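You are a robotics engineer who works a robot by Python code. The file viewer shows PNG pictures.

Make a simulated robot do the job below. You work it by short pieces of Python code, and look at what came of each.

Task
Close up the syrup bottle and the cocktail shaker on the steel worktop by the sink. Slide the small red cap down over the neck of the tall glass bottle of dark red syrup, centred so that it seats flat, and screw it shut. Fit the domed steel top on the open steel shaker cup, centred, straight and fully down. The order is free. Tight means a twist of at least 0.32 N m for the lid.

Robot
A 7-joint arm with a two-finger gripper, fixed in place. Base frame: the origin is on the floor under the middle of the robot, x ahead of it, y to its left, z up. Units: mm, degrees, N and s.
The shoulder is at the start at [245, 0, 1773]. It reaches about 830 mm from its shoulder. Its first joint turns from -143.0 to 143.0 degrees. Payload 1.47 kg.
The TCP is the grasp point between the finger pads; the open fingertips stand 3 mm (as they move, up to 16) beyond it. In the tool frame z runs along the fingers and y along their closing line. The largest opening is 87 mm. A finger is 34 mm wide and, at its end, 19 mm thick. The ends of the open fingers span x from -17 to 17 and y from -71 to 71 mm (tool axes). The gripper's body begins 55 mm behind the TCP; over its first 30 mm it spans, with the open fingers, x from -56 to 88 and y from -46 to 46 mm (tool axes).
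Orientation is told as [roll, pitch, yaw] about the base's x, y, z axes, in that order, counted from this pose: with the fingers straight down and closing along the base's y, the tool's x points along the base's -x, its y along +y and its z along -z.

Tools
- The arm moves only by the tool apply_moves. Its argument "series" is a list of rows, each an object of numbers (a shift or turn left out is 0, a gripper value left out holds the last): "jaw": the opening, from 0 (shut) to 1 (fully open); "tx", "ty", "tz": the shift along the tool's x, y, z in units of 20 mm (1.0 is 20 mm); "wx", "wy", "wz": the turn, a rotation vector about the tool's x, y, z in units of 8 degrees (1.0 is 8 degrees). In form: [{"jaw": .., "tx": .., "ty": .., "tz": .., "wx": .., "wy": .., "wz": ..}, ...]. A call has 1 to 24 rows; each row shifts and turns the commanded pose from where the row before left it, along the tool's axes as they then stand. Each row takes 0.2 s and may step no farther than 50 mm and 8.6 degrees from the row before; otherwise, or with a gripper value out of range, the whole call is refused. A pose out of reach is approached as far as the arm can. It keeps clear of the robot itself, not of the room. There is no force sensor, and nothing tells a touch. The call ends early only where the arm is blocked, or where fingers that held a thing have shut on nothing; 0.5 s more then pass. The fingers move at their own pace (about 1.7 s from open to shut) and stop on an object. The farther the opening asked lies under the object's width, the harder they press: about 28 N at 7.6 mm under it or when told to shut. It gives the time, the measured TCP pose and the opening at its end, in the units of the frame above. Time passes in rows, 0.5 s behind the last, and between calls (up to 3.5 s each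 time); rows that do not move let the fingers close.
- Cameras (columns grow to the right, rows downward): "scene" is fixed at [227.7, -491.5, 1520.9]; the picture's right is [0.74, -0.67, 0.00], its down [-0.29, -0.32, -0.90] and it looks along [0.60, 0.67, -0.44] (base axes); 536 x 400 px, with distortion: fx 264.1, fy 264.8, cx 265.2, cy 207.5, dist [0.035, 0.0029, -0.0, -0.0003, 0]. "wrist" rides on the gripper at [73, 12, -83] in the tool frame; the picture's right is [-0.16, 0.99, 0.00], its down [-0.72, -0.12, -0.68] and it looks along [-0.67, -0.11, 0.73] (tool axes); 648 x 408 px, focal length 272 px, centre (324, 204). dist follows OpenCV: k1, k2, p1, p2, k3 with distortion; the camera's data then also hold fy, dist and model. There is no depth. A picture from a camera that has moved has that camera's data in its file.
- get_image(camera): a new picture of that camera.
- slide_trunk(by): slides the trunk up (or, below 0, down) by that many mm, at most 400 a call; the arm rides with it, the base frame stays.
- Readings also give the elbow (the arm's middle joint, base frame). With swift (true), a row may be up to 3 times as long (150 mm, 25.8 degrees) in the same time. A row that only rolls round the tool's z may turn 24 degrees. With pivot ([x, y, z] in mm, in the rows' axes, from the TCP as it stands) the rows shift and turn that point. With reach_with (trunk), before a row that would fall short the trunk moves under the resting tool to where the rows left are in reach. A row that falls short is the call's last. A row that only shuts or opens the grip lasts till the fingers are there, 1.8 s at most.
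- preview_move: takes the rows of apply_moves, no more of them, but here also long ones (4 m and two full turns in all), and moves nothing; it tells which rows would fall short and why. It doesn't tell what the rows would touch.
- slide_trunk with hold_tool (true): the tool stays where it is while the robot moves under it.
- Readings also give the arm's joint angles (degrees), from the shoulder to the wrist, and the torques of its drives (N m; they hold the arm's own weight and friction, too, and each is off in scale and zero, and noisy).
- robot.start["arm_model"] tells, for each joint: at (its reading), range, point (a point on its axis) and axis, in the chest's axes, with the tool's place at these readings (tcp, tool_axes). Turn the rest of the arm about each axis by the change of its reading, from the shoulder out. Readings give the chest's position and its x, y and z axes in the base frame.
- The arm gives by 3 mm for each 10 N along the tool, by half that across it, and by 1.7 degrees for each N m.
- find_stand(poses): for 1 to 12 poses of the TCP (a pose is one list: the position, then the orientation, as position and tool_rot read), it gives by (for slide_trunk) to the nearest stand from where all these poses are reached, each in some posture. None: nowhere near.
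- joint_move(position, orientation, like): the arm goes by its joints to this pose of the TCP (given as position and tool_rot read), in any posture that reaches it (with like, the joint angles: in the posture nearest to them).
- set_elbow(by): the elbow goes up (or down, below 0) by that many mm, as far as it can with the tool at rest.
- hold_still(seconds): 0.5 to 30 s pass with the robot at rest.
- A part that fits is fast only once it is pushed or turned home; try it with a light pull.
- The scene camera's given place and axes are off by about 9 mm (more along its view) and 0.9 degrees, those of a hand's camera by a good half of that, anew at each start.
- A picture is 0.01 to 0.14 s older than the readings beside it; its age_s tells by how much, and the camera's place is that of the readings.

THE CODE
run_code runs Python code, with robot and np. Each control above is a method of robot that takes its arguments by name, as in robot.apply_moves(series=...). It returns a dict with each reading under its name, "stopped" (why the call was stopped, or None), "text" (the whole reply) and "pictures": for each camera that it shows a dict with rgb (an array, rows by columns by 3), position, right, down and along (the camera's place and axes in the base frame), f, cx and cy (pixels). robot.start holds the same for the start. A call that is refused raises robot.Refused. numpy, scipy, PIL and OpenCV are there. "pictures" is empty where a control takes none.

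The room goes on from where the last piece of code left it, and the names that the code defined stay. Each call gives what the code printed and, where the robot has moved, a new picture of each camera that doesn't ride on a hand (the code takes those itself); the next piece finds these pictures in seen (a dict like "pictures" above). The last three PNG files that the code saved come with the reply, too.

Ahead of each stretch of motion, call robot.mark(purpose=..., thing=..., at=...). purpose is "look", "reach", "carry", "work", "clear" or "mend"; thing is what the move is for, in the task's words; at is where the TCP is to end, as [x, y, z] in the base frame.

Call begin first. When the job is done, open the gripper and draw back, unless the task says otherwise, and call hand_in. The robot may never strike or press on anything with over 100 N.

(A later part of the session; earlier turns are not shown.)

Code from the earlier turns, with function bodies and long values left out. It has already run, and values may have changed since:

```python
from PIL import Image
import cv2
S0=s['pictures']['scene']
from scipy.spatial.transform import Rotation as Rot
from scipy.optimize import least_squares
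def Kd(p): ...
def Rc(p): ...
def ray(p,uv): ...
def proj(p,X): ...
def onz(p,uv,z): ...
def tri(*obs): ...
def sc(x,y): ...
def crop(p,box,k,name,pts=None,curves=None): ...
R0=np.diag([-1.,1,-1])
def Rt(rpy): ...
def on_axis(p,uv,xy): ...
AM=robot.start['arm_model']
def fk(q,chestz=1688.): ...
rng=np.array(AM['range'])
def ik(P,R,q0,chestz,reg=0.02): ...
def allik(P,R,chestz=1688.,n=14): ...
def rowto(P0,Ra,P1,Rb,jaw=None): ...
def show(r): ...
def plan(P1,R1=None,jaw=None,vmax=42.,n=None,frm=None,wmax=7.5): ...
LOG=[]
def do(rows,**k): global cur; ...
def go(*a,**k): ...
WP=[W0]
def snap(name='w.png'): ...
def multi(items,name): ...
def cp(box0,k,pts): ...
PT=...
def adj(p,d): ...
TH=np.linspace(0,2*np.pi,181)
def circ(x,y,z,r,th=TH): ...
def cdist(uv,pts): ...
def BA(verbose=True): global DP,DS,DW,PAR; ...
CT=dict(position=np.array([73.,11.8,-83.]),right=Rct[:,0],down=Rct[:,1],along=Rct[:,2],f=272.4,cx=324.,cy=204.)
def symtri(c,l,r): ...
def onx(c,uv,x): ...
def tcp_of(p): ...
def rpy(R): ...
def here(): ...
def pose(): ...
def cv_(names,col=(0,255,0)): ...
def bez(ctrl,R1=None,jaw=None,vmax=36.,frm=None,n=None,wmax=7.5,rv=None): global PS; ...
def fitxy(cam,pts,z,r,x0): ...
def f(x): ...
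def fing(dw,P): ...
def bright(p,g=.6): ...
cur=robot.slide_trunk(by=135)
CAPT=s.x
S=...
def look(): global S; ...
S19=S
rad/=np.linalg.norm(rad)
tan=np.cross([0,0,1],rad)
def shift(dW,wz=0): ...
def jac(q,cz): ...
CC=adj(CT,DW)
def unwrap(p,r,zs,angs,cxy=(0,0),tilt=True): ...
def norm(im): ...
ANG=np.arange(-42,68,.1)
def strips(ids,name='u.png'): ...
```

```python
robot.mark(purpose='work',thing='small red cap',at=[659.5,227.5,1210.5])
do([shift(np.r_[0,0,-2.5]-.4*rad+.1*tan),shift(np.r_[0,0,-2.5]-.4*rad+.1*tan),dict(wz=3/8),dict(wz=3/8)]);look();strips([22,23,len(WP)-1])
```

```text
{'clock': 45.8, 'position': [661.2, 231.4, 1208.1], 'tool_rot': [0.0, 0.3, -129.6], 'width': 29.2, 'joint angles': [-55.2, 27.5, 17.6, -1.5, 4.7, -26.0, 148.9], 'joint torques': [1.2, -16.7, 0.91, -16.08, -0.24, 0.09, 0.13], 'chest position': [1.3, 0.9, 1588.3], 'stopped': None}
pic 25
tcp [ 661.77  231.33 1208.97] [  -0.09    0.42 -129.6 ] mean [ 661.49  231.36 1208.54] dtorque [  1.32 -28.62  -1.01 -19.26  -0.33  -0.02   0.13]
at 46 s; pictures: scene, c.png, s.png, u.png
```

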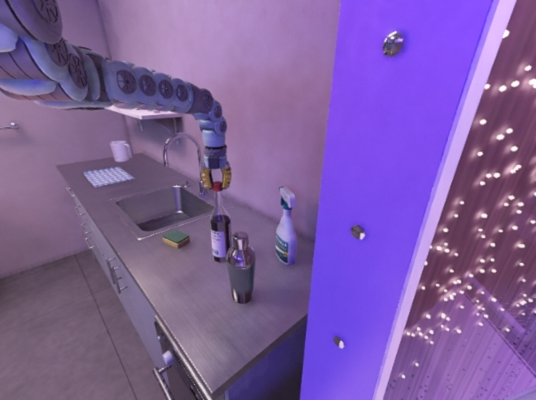

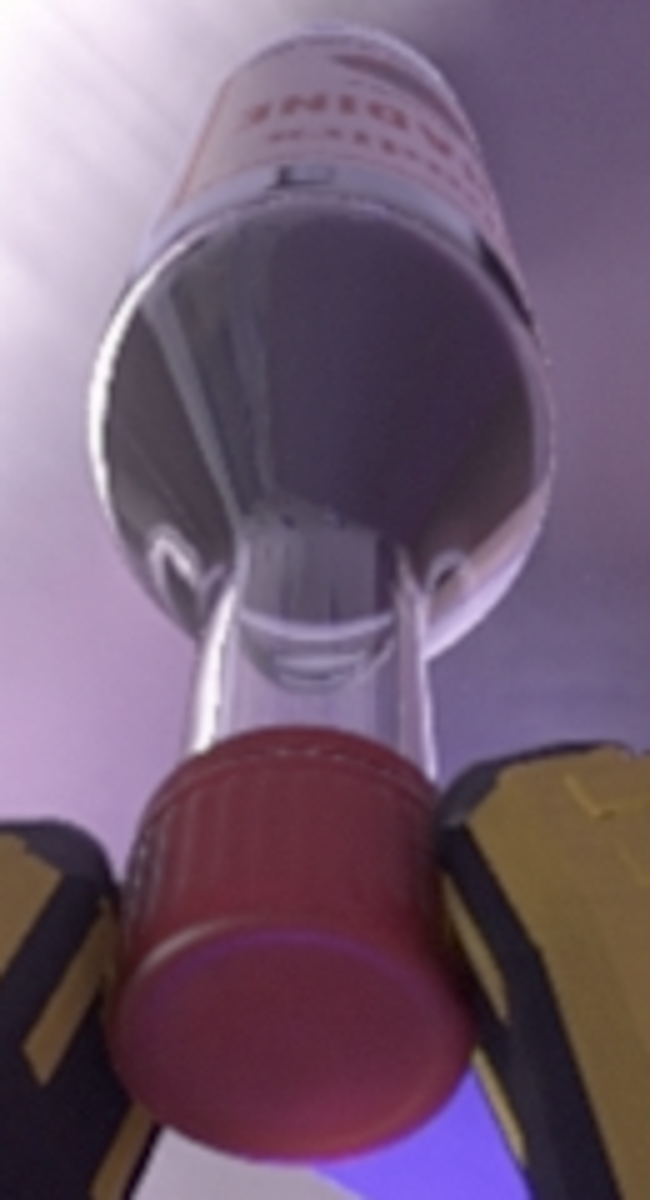

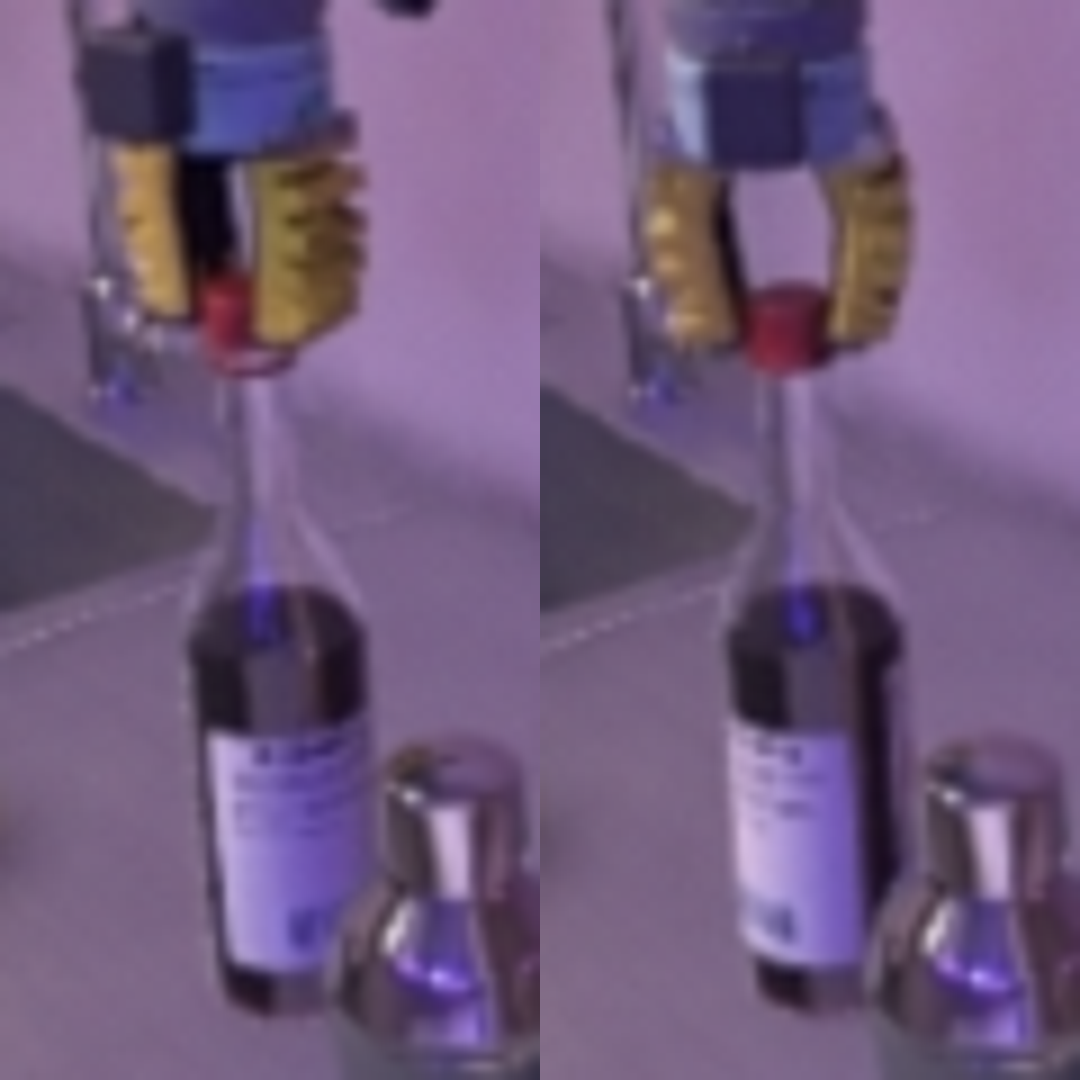

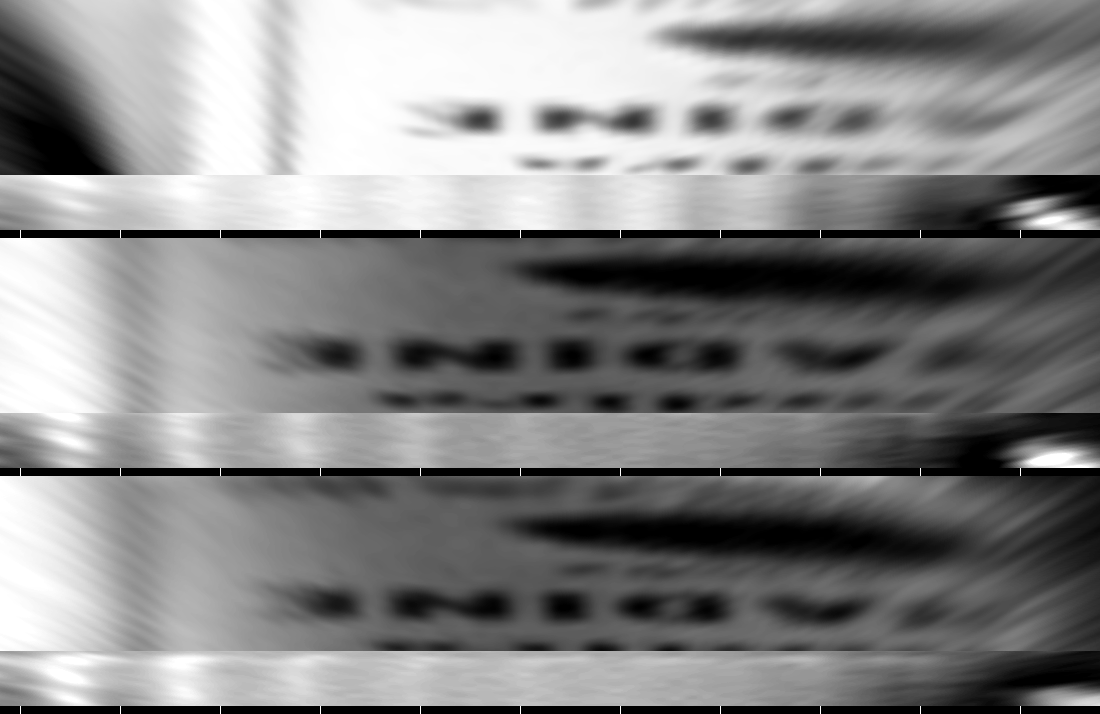

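```python
# true multi-hinge kinematics: straight chain at zero, hinge distances fitted from arm_model points
at=np.array(AM['at']);AX0=[np.array(a,float) for a in ([0,0,-1],[0,-1,0],[-1,0,0],[0,-1,0],[0,0,-1],[0,-1,0],[0,0,-1])]
NH=[1,3,2,4,1,3,1]
def chain(q,g):
    # g: depth of first hinge of j2,j3,j4,j5,j6, spacing j2,j3,j4,j6
    dep=[[0],[g[0]+g[5]*k for k in range(3)],[g[1]+g[6]*k for k in range(2)],[g[2]+g[7]*k for k in range(4)],[g[3]],[g[4]+g[8]*k for k in range(3)]]
    dep.append([dep[-1][-1]+60]);P=np.array([245.,0,85]);R=np.eye(3);d0=0;H=[]
    for i in range(7):
        for d in dep[i]:
            P=P+R@[0,0,-(d-d0)];d0=d;H.append((i,P.copy(),R@AX0[i]));R=R@Rot.from_rotvec(AX0[i]*np.radians(q[i])).as_matrix()
    return P+R@[0,0,-122.4],R,H
def fg(g):
    P,R,H=chain(at,g);last={i:p for i,p,a in H};r=[last[i]-AM['point'][i] for i in range(7)]
    for l in LOG: r.append((chain(l['joint angles'],g)[0]+l['chest position']-l['position'])*.3)
    return np.concatenate(r)
sg=least_squares(fg,[85,225,320,510,560,47,47,47,47]);G=sg.x;print(G,sg.fun.std())
def J3(q,ext=10):
    P,R,H=chain(q,G);P=P+R@[0,0,-ext];J=np.zeros((7,6))
    for i,p,a in H: J[i,:3]+=np.cross(a,P-p)/1000;J[i,3:]+=a
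    return J
def grav(q):
    P,R,H=chain(q,G);cols=[]
    for pts in ([(k,h[1]) for k,h in enumerate(H) if 2<k<10],[(k,h[1]) for k,h in enumerate(H) if 10<=k<14],[(14,P+R@[0,0,90])]):
        t=np.zeros(7)
        for k,x in pts:
            for i,p,a in H[:k+1]: t[i]+=np.cross(a,x-p)[2]/1000*9.81/len(pts)
        cols.append(t)
    return np.array(cols).T
free=[robot.start]+[LOG[i] for i in (0,1,2,3,10,11,12,14,15,16)]
Am=np.vstack([np.c_[grav(l['joint angles']),np.eye(7)] for l in free]);bm=np.concatenate([l['joint torques'] for l in free]);SG=np.array([.3,.5,.4,.4,.06,.12,.045])
wv=np.tile(1/SG,len(free));GM=np.linalg.lstsq(Am*wv[:,None],bm*wv,rcond=None)[0];print('grav',GM,(Am@GM-bm).reshape(-1,7).std(0))
def wrench(l):
    q=l['joint angles'];t=np.array(l['joint torques'])-np.c_[grav(q),np.eye(7)]@GM;J=J3(q)[:,[0,1,2,5]];w=1/np.hypot(SG,.1*t)
    F=np.linalg.lstsq(J*w[:,None],t*w,rcond=None)[0];return np.array([F[:3]@rad,F[:3]@tan,-F[2],-F[3]]),t-J@F
for i,l in enumerate(LOG[5:],5): print(i,*wrench(l))
print(J3(cur['joint angles']))
S25=S
def hshift(Sa,Sb,box):
    x0,y0,x1,y1=box;a=Sa['rgb'].astype(np.float32).mean(2);b=Sb['rgb'].astype(np.float32).mean(2);best=[]
    from scipy.ndimage import shift as sh
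    ds=np.arange(-2,2,.05)
    for d in ds:
        bb=sh(b[y0:y1,x0-5:x1+5],(0,-d),order=3,mode='nearest')[:,5:-5];best.append(np.corrcoef(a[y0:y1,x0:x1].ravel(),bb.ravel())[0,1])
    return round(float(ds[np.argmax(best)]),2),round(max(best),3)
for nm,box in dict(neck=(211,194,226,206),sh=(207,216,235,222),bot=(210,258,221,263),ref=(270,235,298,262)).items(): print(nm,hshift(S19,S25,box))
```

```text
[ 84.75 225.99 320.09 507.78 556.01  46.92  46.93  46.89  46.82] 0.3186530203787975
grav [ 0.68  1.18 -0.45  0.07  1.39  1.33 -0.9   0.02  0.07 -0.04] [0.27 0.3  0.74 0.57 0.06 0.09 0.04]
5 [-0.35 -0.1  -2.16  0.05] [ 0.09 -0.46  0.61  0.09  0.04  0.04  0.  ]
6 [ 1.3  -0.99  2.77 -0.04] [-0.4  -0.84  0.38  0.53 -0.01  0.02  0.03]
7 [ 2.72 -1.67 16.18  0.07] [-0.13 -1.29  0.44  0.09  0.01  0.01  0.  ]
8 [-0.2  -0.19 -3.17 -0.04] [-0.25 -0.04  0.17 -0.07  0.    0.    0.  ]
9 [-0.21 -0.12 -4.1   0.03] [-0.17 -0.36  0.31  0.11  0.01  0.01  0.01]
10 [ 0.03 -0.19 -0.42 -0.04] [-0.56 -0.   -0.24  0.23 -0.05 -0.04  0.01]
11 [ 0.06 -0.34 -0.5   0.03] [ 0.12  0.11  0.3  -0.27  0.04  0.02 -0.01]
12 [-0.01 -0.39 -0.74 -0.04] [-0.24 -0.6   0.29  0.33  0.01  0.01  0.01]
13 [ 0.65 -0.42  2.16  0.04] [-0.24 -0.6   0.6   0.05  0.05  0.02 -0.  ]
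14 [0.35 0.36 0.73 0.06] [ 0.05  0.89 -0.25 -0.88 -0.02  0.02 -0.01]
15 [-0.03  0.2   0.46  0.04] [-0.02  0.11  0.11 -0.12  0.01  0.   -0.  ]
16 [0.31 0.43 0.45 0.04] [-0.15  0.4  -0.07 -0.37 -0.02  0.02 -0.  ]
17 [ 2.03 -0.23  8.16 -0.09] [ 0.16 -0.79 -1.04  0.67 -0.05 -0.02  0.01]
18 [-0.15 -0.42  7.79  0.05] [-0.33  0.29 -0.32 -0.21 -0.05  0.02  0.02]
19 [0.45 1.27 9.7  0.04] [-0.11  0.21 -0.64 -0.07 -0.06  0.01  0.02]
20 [ 2.19  0.07 10.99  0.15] [-0.    0.58 -0.7  -0.3  -0.05  0.01  0.03]
21 [-1.38  0.65  9.2   0.13] [ 0.35  0.14 -0.69  0.15 -0.02 -0.02  0.01]
22 [-1.88  0.14  9.49  0.07] [ 0.39 -0.02 -0.84  0.41 -0.03 -0.04  0.01]
23 [ 0.02  0.26 10.39  0.16] [-0.34 -0.26 -1.04  0.44 -0.09  0.01  0.05]
24 [ 4.04 -0.38 21.55  0.11] [ 0.09  0.86 -0.55 -0.18 -0.03  0.    0.01]
25 [ 2.82 -1.43 26.76  0.15] [ 0.29  1.35 -0.63  0.16 -0.03 -0.    0.01]
[[ 0.23 -0.41  0.    0.    0.   -1.  ]
 [ 0.61  0.87  1.19  2.46 -1.71  0.  ]
 [ 0.32 -0.71  0.05 -0.15 -0.21 -1.98]
 [ 1.08  0.47  0.88  1.38 -3.74  0.3 ]
 [-0.08  0.23  0.    0.92  0.32 -0.21]
 [ 0.65  0.23  0.08  0.99 -2.83 -0.01]
 [ 0.    0.    0.   -0.    0.   -1.  ]]
neck (-0.1, np.float64(0.977))
sh (-0.1, np.float64(0.982))
bot (-0.4, np.float64(0.979))
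ref (0.0, np.float64(0.998))
at 46 s; pictures: none, as the robot has not moved
```

```python
from scipy.ndimage import map_coordinates
def edgefit(p,x0,z,r,angs,win=3.,fitr=False,chan=None):
    im=p['rgb'].astype(float); x=np.r_[x0,r]
    for it in range(4):
        pts=[]
        for a in np.radians(angs):
            rr=np.linspace(-win,win,61)+x[2];X=np.c_[x[0]+rr*np.cos(a),x[1]+rr*np.sin(a),np.full(61,z)];uv=proj(CC,X)
            v=np.array([map_coordinates(im[...,k],[uv[:,1],uv[:,0]],order=3,mode='nearest') for k in range(3)]);g=np.abs(np.gradient(v,axis=1)).sum(0)
            pts.append(uv[np.argmax(g)])
        s=least_squares(lambda y:np.r_[cdist(proj(CC,circ(y[0],y[1],z,y[2])),pts),(y[2]-r)*(0.01 if fitr else 100)],x,loss='cauchy',f_scale=.4);x=s.x
    return x,np.median(np.abs(s.fun))
multi([(bright(WP[i],.8),(275,0,360,50),6) for i in (22,23,25)],'a.png')
crop(WP[25],(0,0,648,408),2,'w1.png')
for i in (22,23,24,25):
    p=WP[i];P,R=tcp_of(p);P=(P+p['tcp'])/2;R=Rot.from_matrix([R,Rt(p['rot'])]).mean().as_matrix()
    zb=P[2]-916;zc=P[2]-1211.6
    b,eb=edgefit(p,[0,0],zb,36,np.arange(-40,66,5));t,et=edgefit(p,CAPT[:2],zc,15.4,np.arange(140,235,5),win=1.5)
    Bw=P+R@[b[0],b[1],zb];Tw=P+R@[t[0],t[1],zc]
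    print(i,'tool base',b,round(eb,2),'cap',t,round(et,2),'world base',Bw[:2],'top',Tw[:2],'lean',(Tw-Bw)[:2])
```

```text
22 tool base [ 0.64 -0.02 36.  ] 0.13 cap [-0.38  0.1  15.4 ] 0.15 world base [658.74 228.23] top [659.63 228.07] lean [ 0.89 -0.16]
23 tool base [-0.95 -0.12 36.  ] 0.33 cap [-0.7  -0.02 15.4 ] 0.08 world base [660.18 226.74] top [659.23 227.26] lean [-0.95  0.52]
24 tool base [-1.98 -1.09 36.  ] 0.51 cap [-0.6  -0.03 15.4 ] 0.07 world base [658.95 227.01] top [659.41 228.1 ] lean [0.47 1.1 ]
25 tool base [-3.46  0.53 36.  ] 0.44 cap [ 0.01  0.03 15.4 ] 0.08 world base [660.7  229.92] top [661.5  231.34] lean [0.8  1.41]
at 46 s; pictures: a.png, w1.png
```

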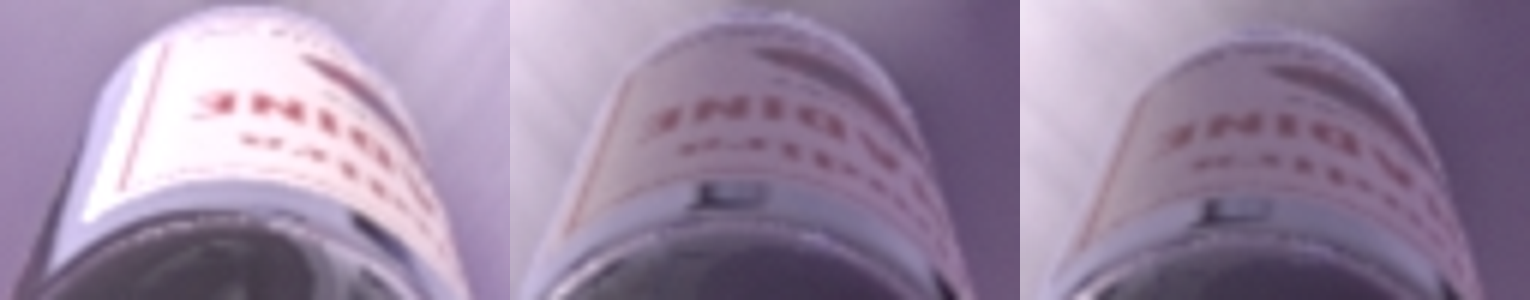

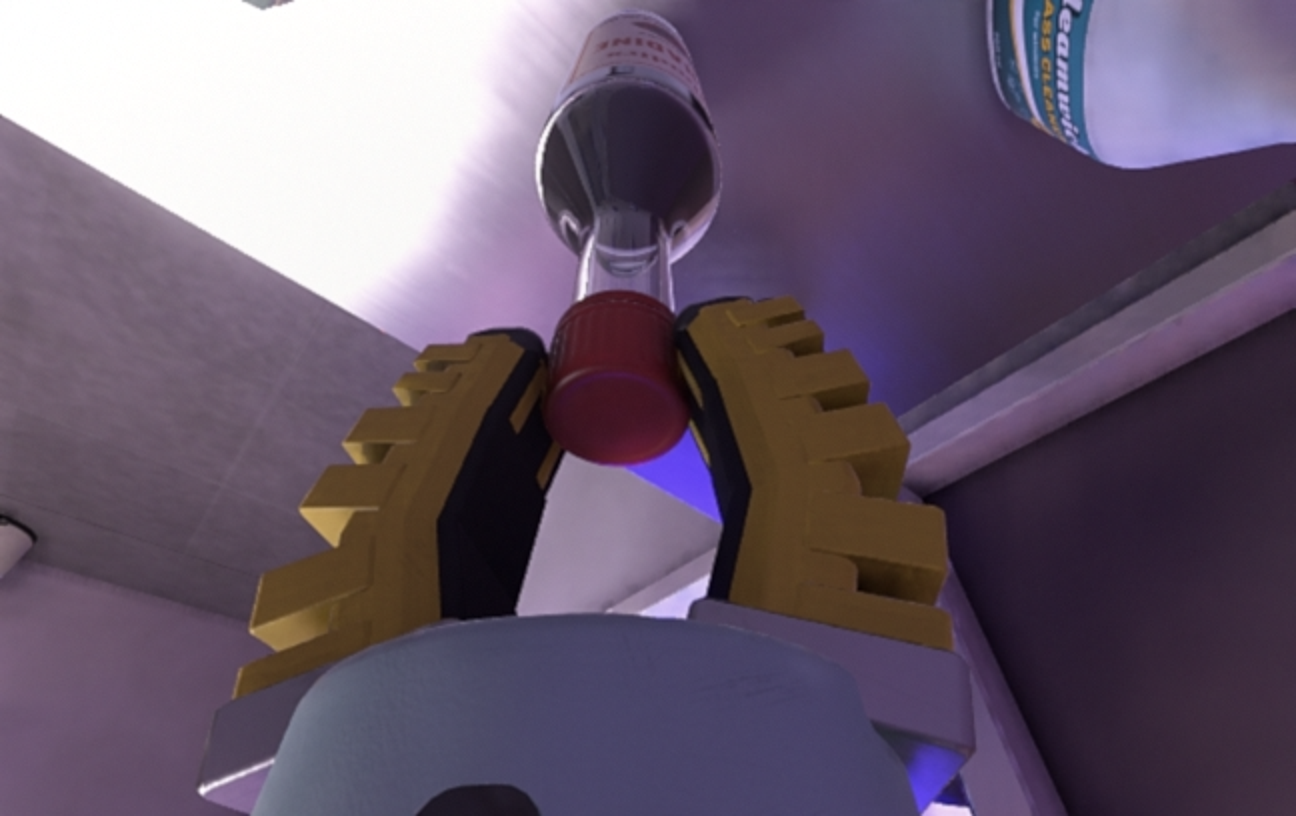

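```python
robot.mark(purpose='mend',thing='syrup bottle',at=[659.8,230.6,1208.5])
do([shift([-1.9,-.5,0])]);print(wrench(cur))
def lean():
    p=snap('w1.png');P,R=tcp_of(p);P=(P+p['tcp'])/2;R=Rot.from_matrix([R,Rt(p['rot'])]).mean().as_matrix()
    zb=P[2]-916;zc=P[2]-1211.6
    b,eb=edgefit(p,[-1,0],zb,36,np.arange(-40,66,5));t,et=edgefit(p,CAPT[:2],zc,15.4,np.arange(140,235,5),win=1.5)
    Bw=P+R@[b[0],b[1],zb];Tw=P+R@[t[0],t[1],zc];p['base']=b;p['cap']=t;p['zb']=zb
    print('tool base',b[:2],'cap',t[:2],'world base',Bw[:2],'top',Tw[:2],'lean',(Tw-Bw)[:2],'z',P[2].round(1))
lean()
```

```text
{'clock': 46.3, 'position': [659.3, 230.4, 1209.0], 'tool_rot': [-0.1, 0.5, -129.7], 'width': 29.5, 'joint angles': [-56.8, 27.9, 18.6, -2.1, 4.3, -25.4, 148.4], 'joint torques': [1.46, -18.06, 0.15, -17.39, -0.3, -2.55, 0.1], 'chest position': [1.4, 0.9, 1588.3], 'stopped': None}
(array([-0.89, -0.94, 24.95,  0.12]), array([ 0.83,  0.86, -1.37,  1.77, -0.04, -0.08,  0.02]))
pic 26
tool base [-3.52  1.15] cap [-0.74 -0.09] world base [659.27 229.09] top [658.69 229.69] lean [-0.58  0.6 ] z 1209.1
at 46 s; pictures: scene, w1.png
```

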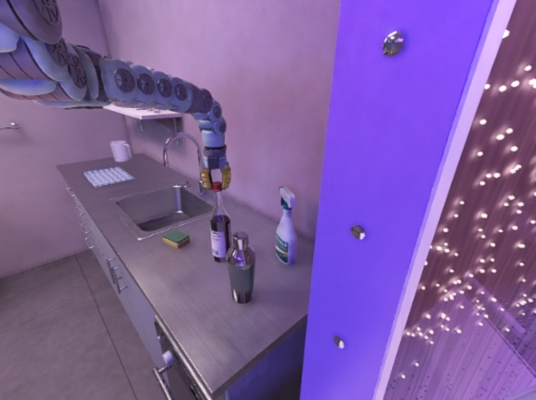

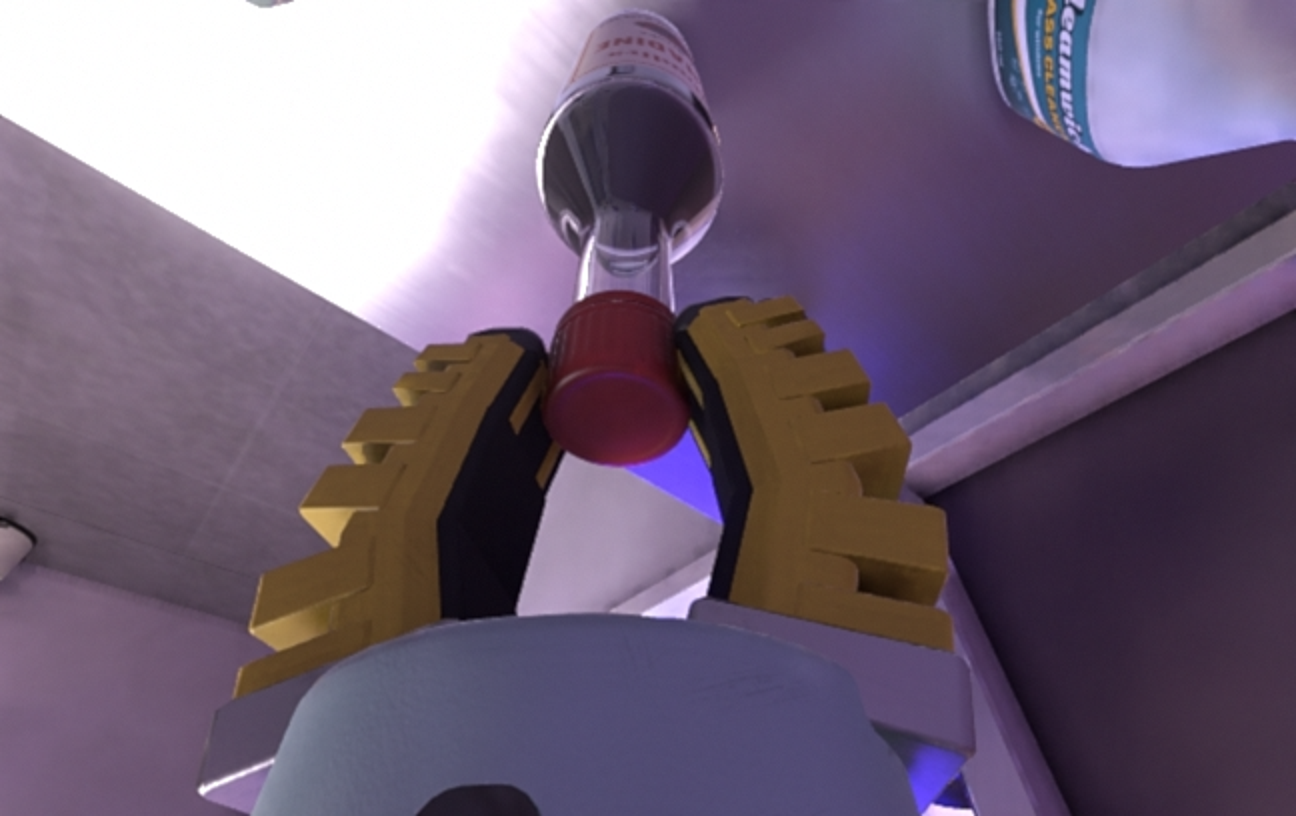

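```python
def unw2(p,zs,angs):
    b,t,zb=p['base'],p['cap'],p['zb'];A,H=np.meshgrid(np.radians(angs),zs);Z=zb-H;u=H/295.6
    X=np.stack([b[0]*(1-u)+t[0]*u+36.4*np.cos(A),b[1]*(1-u)+t[1]*u+36.4*np.sin(A),Z],-1).reshape(-1,3)
    uv=proj(CC,X).reshape(*A.shape,2).astype(np.float32);im=cv2.remap(p['rgb'].astype(np.float32),uv[...,0],uv[...,1],cv2.INTER_CUBIC)
    g=np.log(im[...,1]+5);return g-cv2.GaussianBlur(g,(0,0),25)
for i in (22,23,24,25):
    p=WP[i];P=(tcp_of(p)[0]+p['tcp'])/2;p['zb']=P[2]-916;p['base']=edgefit(p,[-1,0],p['zb'],36,np.arange(-40,66,5))[0];p['cap']=edgefit(p,CAPT[:2],P[2]-1211.6,15.4,np.arange(140,235,5),win=1.5)[0]
ZS=np.arange(45,125,.6)
def gain(i):
    T=unw2(WP[23],ZS,np.arange(5,45,.1));Im=unw2(WP[i],ZS,np.arange(-45,65,.1));m=cv2.matchTemplate(Im,T[6:-6],cv2.TM_CCOEFF_NORMED);y,x=np.unravel_index(m.argmax(),m.shape)
    return round(5-(-45+x*.1),1),round(float(m.max()),2)
print([gain(i) for i in range(22,27)])
robot.mark(purpose='work',thing='small red cap',at=[659.5,230.5,1209])
do([shift(.15*rad+.3*tan,2),dict(wz=2/8)]);print(wrench(cur));lean();print('gain',gain(-1));strips([23,len(WP)-1])
```

```text
[(np.float64(-15.8), 0.86), (np.float64(0.0), 1.0), (np.float64(-0.3), 0.99), (np.float64(0.2), 0.99), (np.float64(-0.1), 0.98)]
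{'clock': 47.0, 'position': [661.6, 231.6, 1208.8], 'tool_rot': [-0.1, 0.7, -133.7], 'width': 29.5, 'joint angles': [-56.6, 27.8, 18.5, -2.0, 4.4, -25.4, 152.4], 'joint torques': [1.15, -18.5, 0.77, -18.69, -0.39, -3.03, 0.18], 'chest position': [1.4, 0.9, 1588.3], 'stopped': None}
(array([-1.64, -1.16, 24.81,  0.19]), array([ 0.35,  1.13, -1.08,  1.3 , -0.08, -0.04,  0.03]))
pic 27
tool base [-3.93  1.14] cap [-0.66 -0.1 ] world base [661.21 230.12] top [660.48 230.51] lean [-0.73  0.39] z 1209.0
gain (np.float64(0.5), 0.99)
at 47 s; pictures: scene, w1.png, u.png
```

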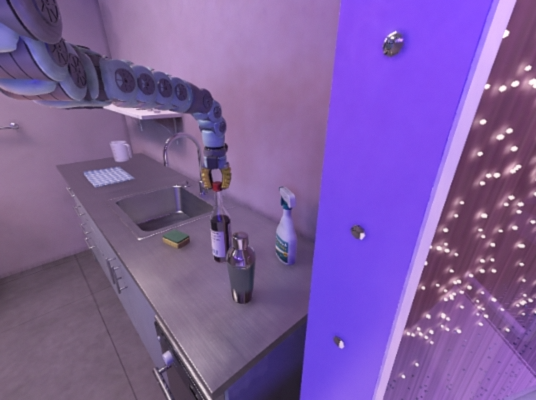

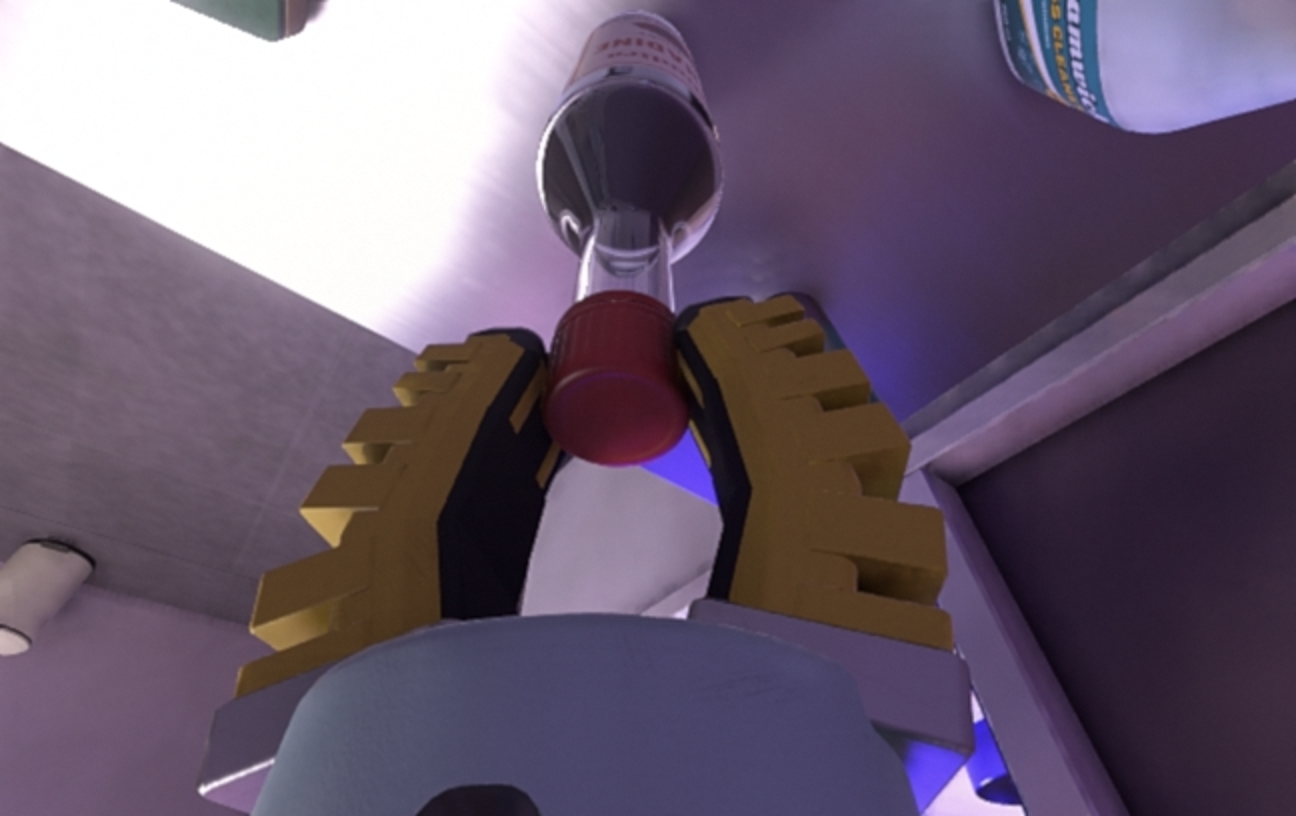

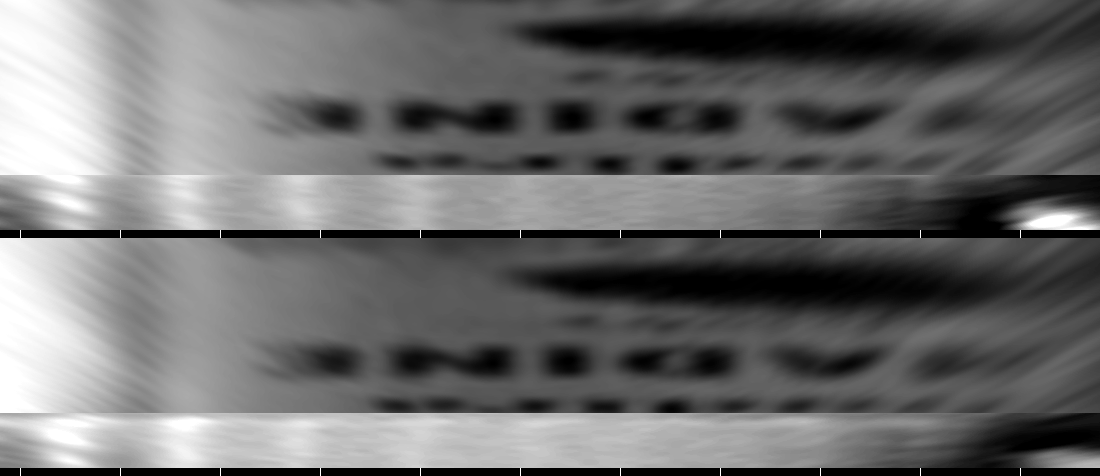

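```python
X=tri(*[(adj(WP[i],DW),uv) for i,uv in PT['sponge1']]);print(X)
zs=X[0][2]
for i,pts in ((2,[(990,196),(997,268),(1133,223),(1143,141)]),(3,[(1087,281),(1086,366),(1275,303),(1298,219)]),(18,[(191,119),(250,215),(375,197),(325,95)]),(16,[(213,330),(360,330),(295,466)])):
    C=np.array([onz(adj(WP[i],DW),uv,zs) for uv in cp((0,0),2,pts)]);print(i,C[:,:2].round(0).tolist(),C.mean(0),np.hypot(C.mean(0)[0]-245,C.mean(0)[1]))
multi([(WP[3],(520,90,648,190),6),(WP[13],(25,195,165,320),5)],'a.png')
```

```text
(array([620.24, 415.5 , 941.11]), [1.5, 1.1, 1.7, 0.6, 0.9, 0.8])
2 [[559.0, 395.0], [619.0, 416.0], [597.0, 504.0], [537.0, 486.0]] [577.98 450.14 941.11] 559.9138621657862
3 [[556.0, 390.0], [619.0, 412.0], [587.0, 500.0], [536.0, 481.0]] [574.39 446.02 941.11] 554.4651846077048
18 [[601.0, 500.0], [541.0, 487.0], [565.0, 397.0], [626.0, 414.0]] [583.2  449.51 941.11] 562.5246316497138
16 [[622.0, 412.0], [559.0, 394.0], [599.0, 502.0]] [593.19 435.91 941.11] 557.8998776904112
at 47 s; pictures: a.png
```

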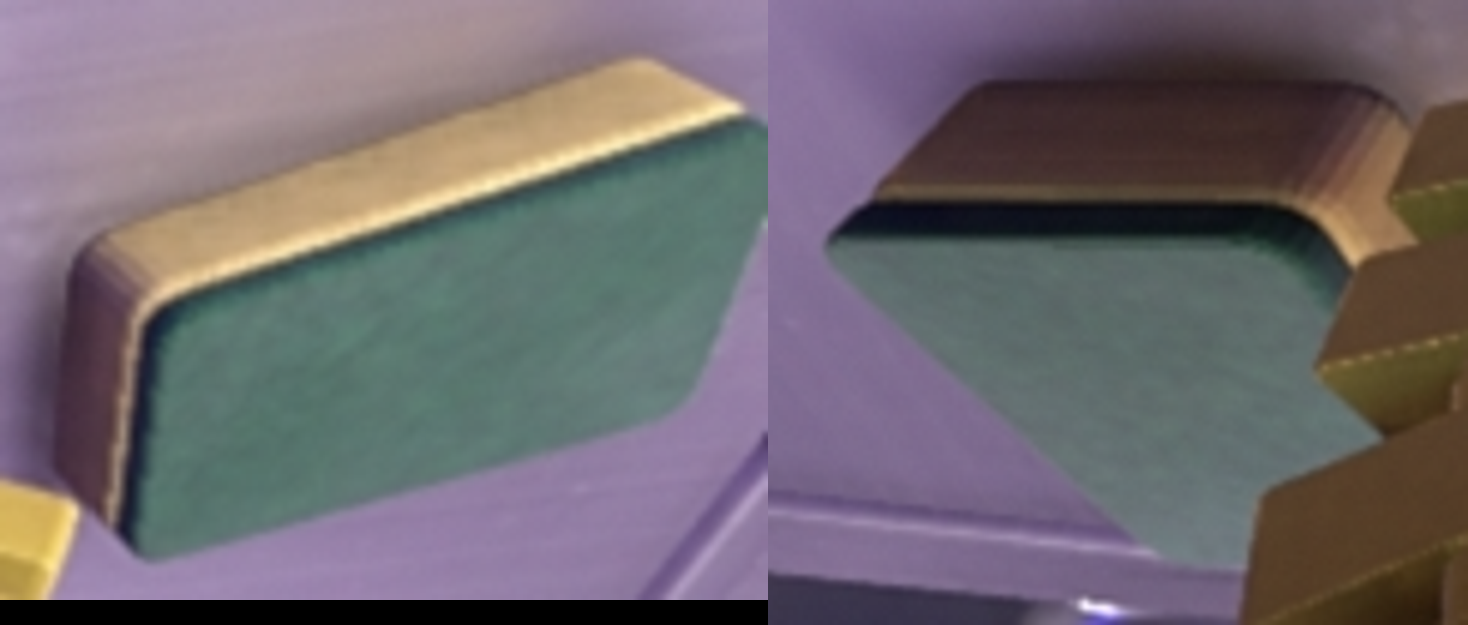

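```python
def ik2(P,R,q0,cz,reg=0.003):
    def f(q):
        p,Rr,_=chain(q,G);return np.r_[p+[0,0,cz]-P,np.degrees(Rot.from_matrix(Rr@R.T).as_rotvec())*30,reg*(q-q0)]
    q0=np.clip(q0,rng[:,0]+.01,rng[:,1]-.01);r=least_squares(f,q0,bounds=(rng[:,0],rng[:,1]),max_nfev=100);return r.x,np.linalg.norm(r.fun[:6])
for cz in (1688,1588,1540,1500,1450,1400,1350,1300):
    q,e=ik2(np.array([579,449,1240.]),Rt([0,0,-30]),np.array([-60,28,8,0,3,-28,80.]),cz);print(cz,q.round(1),round(e,1))
print(robot.find_stand(poses=[[579,449,1225,0,0,-30],[579,449,1265,0,0,-30]])['text'])
print(robot.find_stand(poses=[[579,449,1225,0,0,-30],[579,449,1265,0,0,-30],[659,227,1208,0,0,-60],[659,227,1265,0,0,-60]])['text'])
```

```text
1688 [-37.    9.7  -7.9   7.5 164.  -39.   97.3] 381.2
1588 [-36.3  11.7  -8.5   6.1 164.  -39.   95.9] 299.6
1540 [-35.8  12.8  -8.9   5.3 164.  -39.   95.1] 262.6
1500 [-35.2  13.8  -9.4   4.5 164.  -39.   94.4] 233.1
1450 [-34.2  15.3 -10.2   3.3 164.  -39.   93.3] 198.5
1400 [-32.6  16.9 -11.3   2.1 164.  -39.   91.9] 167.0
1350 [-30.3  18.7 -12.9   0.6 164.  -39.   90.3] 139.8
1300 [-26.8  20.5 -15.2  -0.8 164.  -39.   88.3] 118.9
by: None
by: None
at 47 s; pictures: scene
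```

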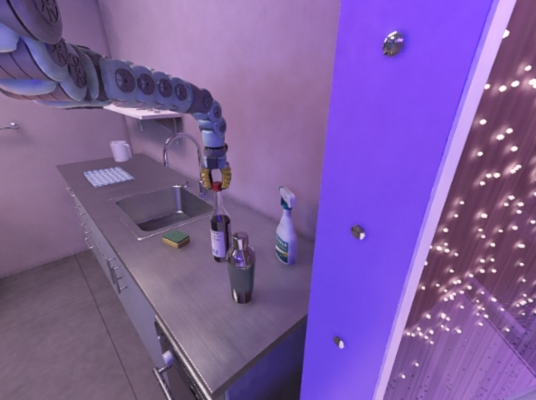

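```python
rr=[robot.hold_still(seconds=0.5) for i in range(3)]
for r in rr: print(r['joint torques'],r['width'])
l=dict(cur);l['joint torques']=np.mean([r['joint torques'] for r in rr+[cur]],0);print(l['joint torques'],wrench(l))
def ik2(P,R,q0,cz,reg=0.003):
    def f(q):
        p,Rr,_=chain(q,G);return np.r_[p+[0,0,cz]-P,np.degrees(Rot.from_matrix(Rr@R0@R.T).as_rotvec())*30,reg*(q-q0)]
    q0=np.clip(q0,rng[:,0]+.01,rng[:,1]-.01);r=least_squares(f,q0,bounds=(rng[:,0],rng[:,1]),max_nfev=100);return r.x,np.linalg.norm(r.fun[:6])
for pit in (0,-15,-20,-25,-30):
  for cz in (1588,1540,1480):
    q,e=ik2(np.array([579,449,1240.]),Rt([0,pit,53]),np.array([-60,28,8,0,3,-28,0.]),cz);print(pit,cz,q.round(1),round(e,1))
```

```text
[0.88, -18.46, 1.55, -18.71, -0.38, -2.71, 0.19] 29.5
[0.85, -18.28, 1.72, -18.49, -0.41, -2.71, 0.14] 29.5
[0.87, -18.04, 1.53, -18.48, -0.44, -2.74, 0.14] 29.5
[  0.94 -18.32   1.39 -18.59  -0.41  -2.8    0.16] (array([-1.45, -1.32, 24.29,  0.18]), array([ 0.06,  0.6 , -0.58,  0.69, -0.06, -0.  ,  0.02]))
0 1588 [-53.4  28.5   0.    0.5   0.  -29.2   0.4] 58.9
0 1540 [-53.4  30.3  -0.    0.6   0.  -31.    0.4] 52.2
0 1480 [-53.4  32.6  -0.    0.6   0.  -33.3   0.4] 49.7
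-15 1588 [-53.4  27.8  -0.    0.1  -0.1 -22.9   0.4] 7.3
-15 1540 [-59.7  29.2   4.3   0.9   0.9 -25.5  -2. ] 0.0
-15 1480 [-62.   29.7   5.9   4.5   0.9 -30.6  -2.6] 0.0
-20 1588 [-69.5  25.1  10.9   3.5   7.1 -23.4  -4.9] 0.0
-20 1540 [-71.6  24.7  12.8   7.2   8.5 -28.1  -4.3] 0.0
-20 1480 [-69.7  26.1  11.8   9.4   6.6 -32.3  -3.7] 0.0
-25 1588 [-81.8  23.   19.1   4.8  16.1 -22.6  -7.5] 0.0
-25 1540 [-71.6  21.4  13.7  11.5  13.2 -29.   -1.5] 0.0
-25 1480 [-79.4  24.1  19.4  10.9  14.6 -31.5  -4.2] 0.0
-30 1588 [-85.2  19.5  21.9   8.1  23.6 -22.7  -4.4] 0.0
-30 1540 [-89.6  20.5  25.9   9.2  25.4 -25.6  -4.6] 0.0
-30 1480 [-63.4  20.7   8.7  16.7   9.6 -33.3   1.2] 0.0
at 48 s; pictures: scene
```

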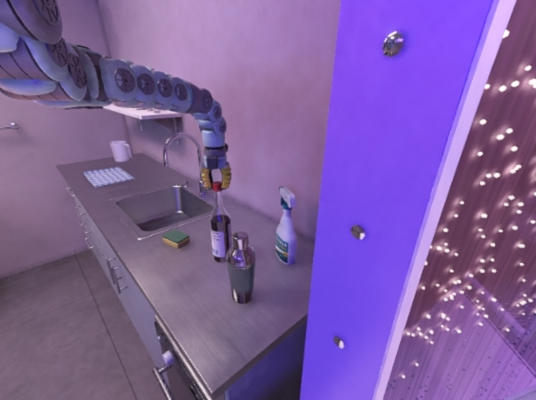

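```python
for pit in (-17,-18,-19,-20,-21):
  for z in (1222,1240,1262):
    q,e=ik2(np.array([580,446,z]),Rt([0,pit,60]),np.array([-60,28,8,0,3,-28,0.]),1586.5,0.0005);print(pit,z,q.round(1),round(e,1))
# sponge top rectangle fit
def rect(x,z=None):
    cx,cy,a,L,W,zz=x;u=np.array([np.cos(np.radians(a)),np.sin(np.radians(a)),0]);v=np.cross([0,0,1],u);c0=np.array([cx,cy,zz if z is None else z])
    C=[c0+u*L/2*i+v*W/2*j for i,j in ((1,1),(-1,1),(-1,-1),(1,-1),(1,1))]
    return np.vstack([np.linspace(C[k],C[k+1],20,endpoint=False) for k in range(4)]+[C[0]])
obs=[]
for i in (2,3,17,18,19):
    cam=adj(WP[i],DW);im=WP[i]['rgb'].astype(int);m=((im[...,1]-im[...,0])>8).astype(np.uint8)
    u0=proj(cam,[579,449,941])[0];n,lab=cv2.connectedComponents(m);k=lab[int(u0[1]),int(u0[0])]
    cs=max(cv2.findContours((lab==k).astype(np.uint8),cv2.RETR_EXTERNAL,cv2.CHAIN_APPROX_NONE)[0],key=len)[::4,0].astype(float);obs.append((cam,cs[cs[:,0]<645]))
s=least_squares(lambda x:np.concatenate([cdist(proj(cam,rect(x)),cs) for cam,cs in obs]),[579,449,105,95,68,941],loss='cauchy');SP=s.x;print(SP)
multi([(adj(WP[18],DW),(85,25,205,120),6,[(rect(SP),(255,0,0))]),(adj(S0,DS),(150,220,200,260),12,[(rect(SP),(255,0,0))])],'a.png')
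```

```text
-17 1222 [-52.3  27.    0.1  -0.    2.6 -21.3  -8.7] 3.7
-17 1240 [-56.8  27.1   3.2   1.    3.9 -22.8 -10.2] 0.0
-17 1262 [-66.1  27.4   9.5   1.9   6.4 -24.6 -13.3] 0.0
-18 1222 [-52.2  26.9   0.1  -0.1   2.8 -20.9  -8.9] 0.7
-18 1240 [-63.6  26.4   7.8   1.9   6.8 -23.2 -12.7] 0.0
-18 1262 [-69.8  26.9  12.1   2.4   8.2 -24.6 -14.5] 0.0
-19 1222 [-61.2  25.9   6.2   1.4   6.6 -21.6 -12.3] 0.0
-19 1240 [-67.8  25.9  10.7   2.4   9.  -23.3 -14.1] 0.0
-19 1262 [-72.8  26.5  14.2   2.8  10.  -24.6 -15.5] 0.0
-20 1222 [-65.3  25.    9.    2.5   9.1 -22.1 -13.5] 0.0
-20 1240 [-70.6  25.2  12.6   3.2  11.1 -23.5 -14.8] 0.0
-20 1262 [-75.4  26.   15.9   3.3  11.8 -24.5 -16.3] 0.0
-21 1222 [-67.8  24.2  10.7   3.5  11.2 -22.5 -14. ] 0.0
-21 1240 [-72.9  24.6  14.2   3.8  13.  -23.6 -15.4] 0.0
-21 1262 [-76.6  25.1  16.9   4.4  13.9 -25.  -16.1] 0.0
[580.29 453.02 105.02  93.41  62.57 936.06]
at 48 s; pictures: a.png
```

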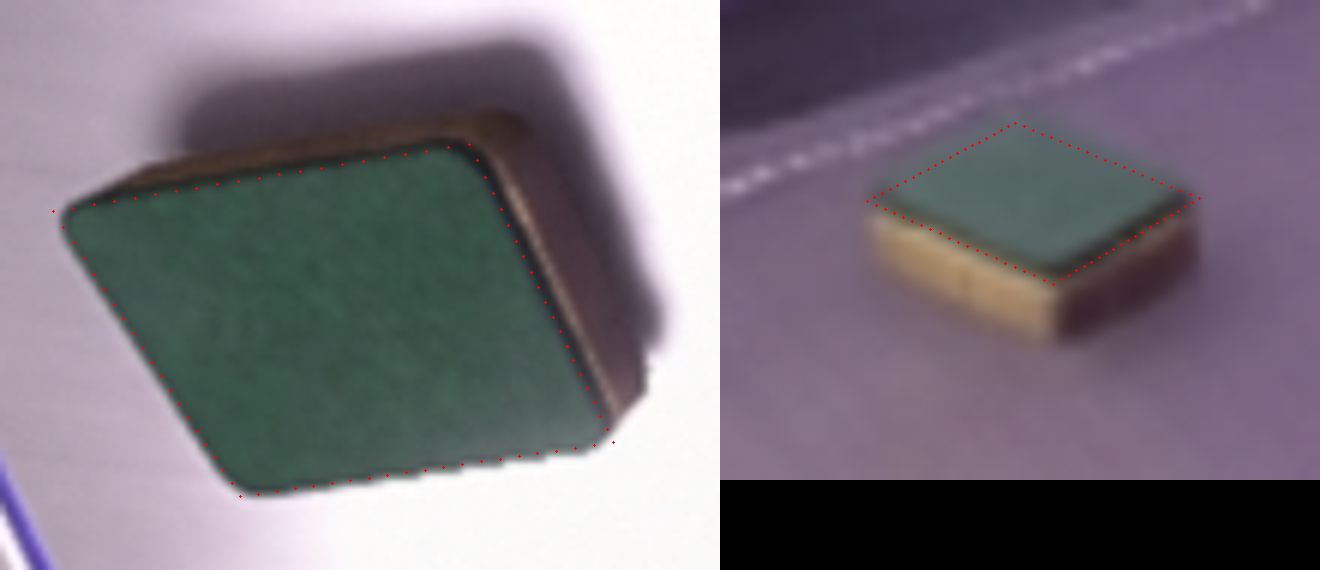

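```python
robot.mark(purpose='mend',thing='small red cap',at=[657,231,1210.5])
do([shift([1.2,1.6,7]),shift([1.2,1.6,6.5]),dict(jaw=.56)]);print(wrench(cur));lean()
P,R=tcp_of(WP[-1]);P=(P+cur['position'])/2;R=Rot.from_matrix([R,Rt(cur['tool_rot'])]).mean().as_matrix()
tcap=WP[-1]['cap'];CW=P+R@[tcap[0],tcap[1],P[2]-1211.6];CW[2]=1202.2;print(CW)
RT=Rt([0,-20,-10]);PT_=CW-RT@[0,0,8.8]
R1=R@Rot.from_euler('z',-88,degrees=True).as_matrix()
rows=[dict(wz=-22/8)]*4+plan(PT_,RT,frm=(P,R1),wmax=8.3)
RS=Rt([0,-20,63]);PSg=np.array([582,446,1202.2+29])-RS@[0,0,8.8]
print(len(rows),robot.preview_move(series=rows+[rowto(PT_,RT,PT_+[0,0,55],RT),rowto(PT_+[0,0,55],RT,PSg+[0,0,26],RS),rowto(PSg+[0,0,26],RS,PSg-[0,0,12],RS),rowto(PSg-[0,0,12],RS,PSg-[0,0,12],Rt([0,-20,38]))])['text'])
```

```text
{'clock': 49.7, 'position': [660.1, 228.9, 1212.0], 'tool_rot': [0.1, 0.0, -133.9], 'width': 50.2, 'joint angles': [-56.0, 27.8, 18.1, -1.6, 4.0, -26.1, 153.2], 'joint torques': [0.26, 10.98, 0.62, 2.92, -0.02, 0.04, -0.02], 'chest position': [0.3, -0.1, 1587.8], 'stopped': None}
(array([ 0.07,  0.03,  0.93, -0.  ]), array([ 0.21,  0.18, -0.97, -0.11, -0.05,  0.01,  0.02]))
pic 28
tool base [1.34 1.14] cap [ 1.37 -2.73] world base [661.6  229.43] top [658.56 232.41] lean [-3.04  2.97] z 1211.2
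[ 658.56  232.41 1202.2 ]
10 every row is in reach
at 50 s; pictures: scene, w1.png
```

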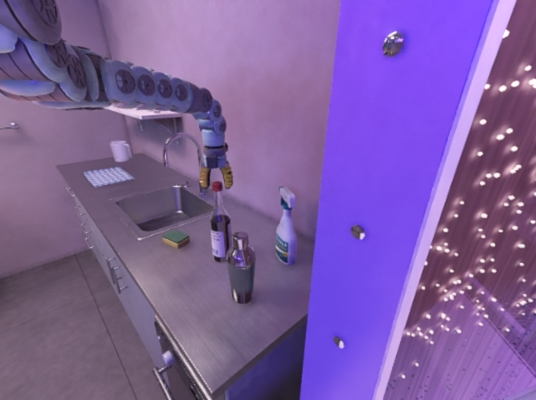

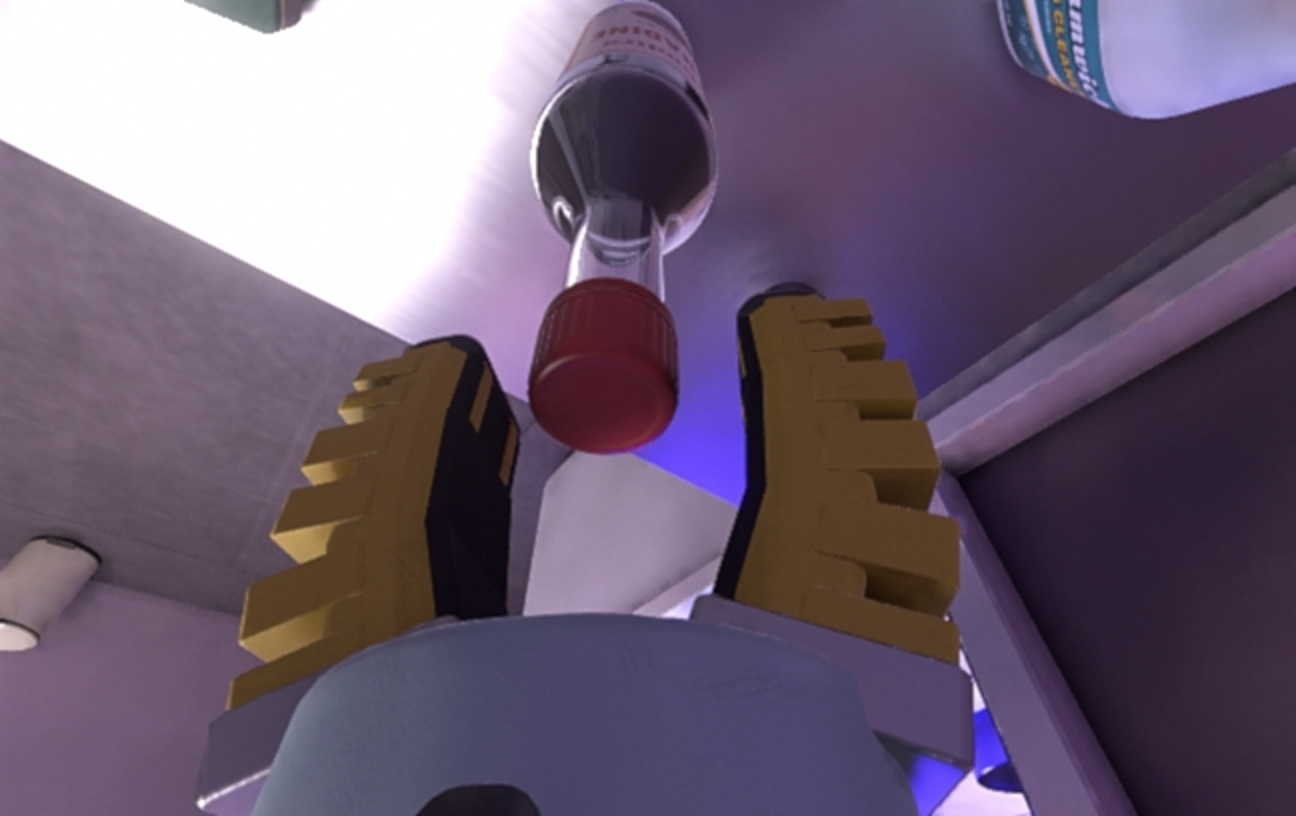

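```python
lean();p=WP[-1]
for x0 in ([0,0],[1.3,-2.5]):
    print(edgefit(p,x0,p['zb'],36,np.arange(-40,66,5)),edgefit(p,x0,-.4,15.4,np.arange(110,265,5),win=2))
q=dict(CC);q['rgb']=p['rgb'];q2=dict(CC);q2['rgb']=WP[-2]['rgb']
cvs=[(circ(*p['base'][:2],p['zb'],36,TH[::3]),(0,255,0)),(circ(*p['cap'][:2],-.4,15.4,TH[::3]),(0,255,0))]
multi([(q2,(250,0,380,240),5,cvs),(q,(250,0,380,240),5,cvs)],'c.png')
```

```text
pic 29
tool base [1.07 1.54] cap [0.86 0.65] world base [661.75 229.05] top [660.65 229.74] lean [-1.1   0.69] z 1211.2
(array([ 1.1,  1.5, 36. ]), np.float64(0.29296842076316953)) (array([ 1.02,  0.81, 15.4 ]), np.float64(0.24377431821305354))
(array([ 1.07,  1.53, 36.  ]), np.float64(0.2690479890481958)) (array([ 1.02,  0.82, 15.4 ]), np.float64(0.24667238554738813))
at 50 s; pictures: w1.png, c.png
```

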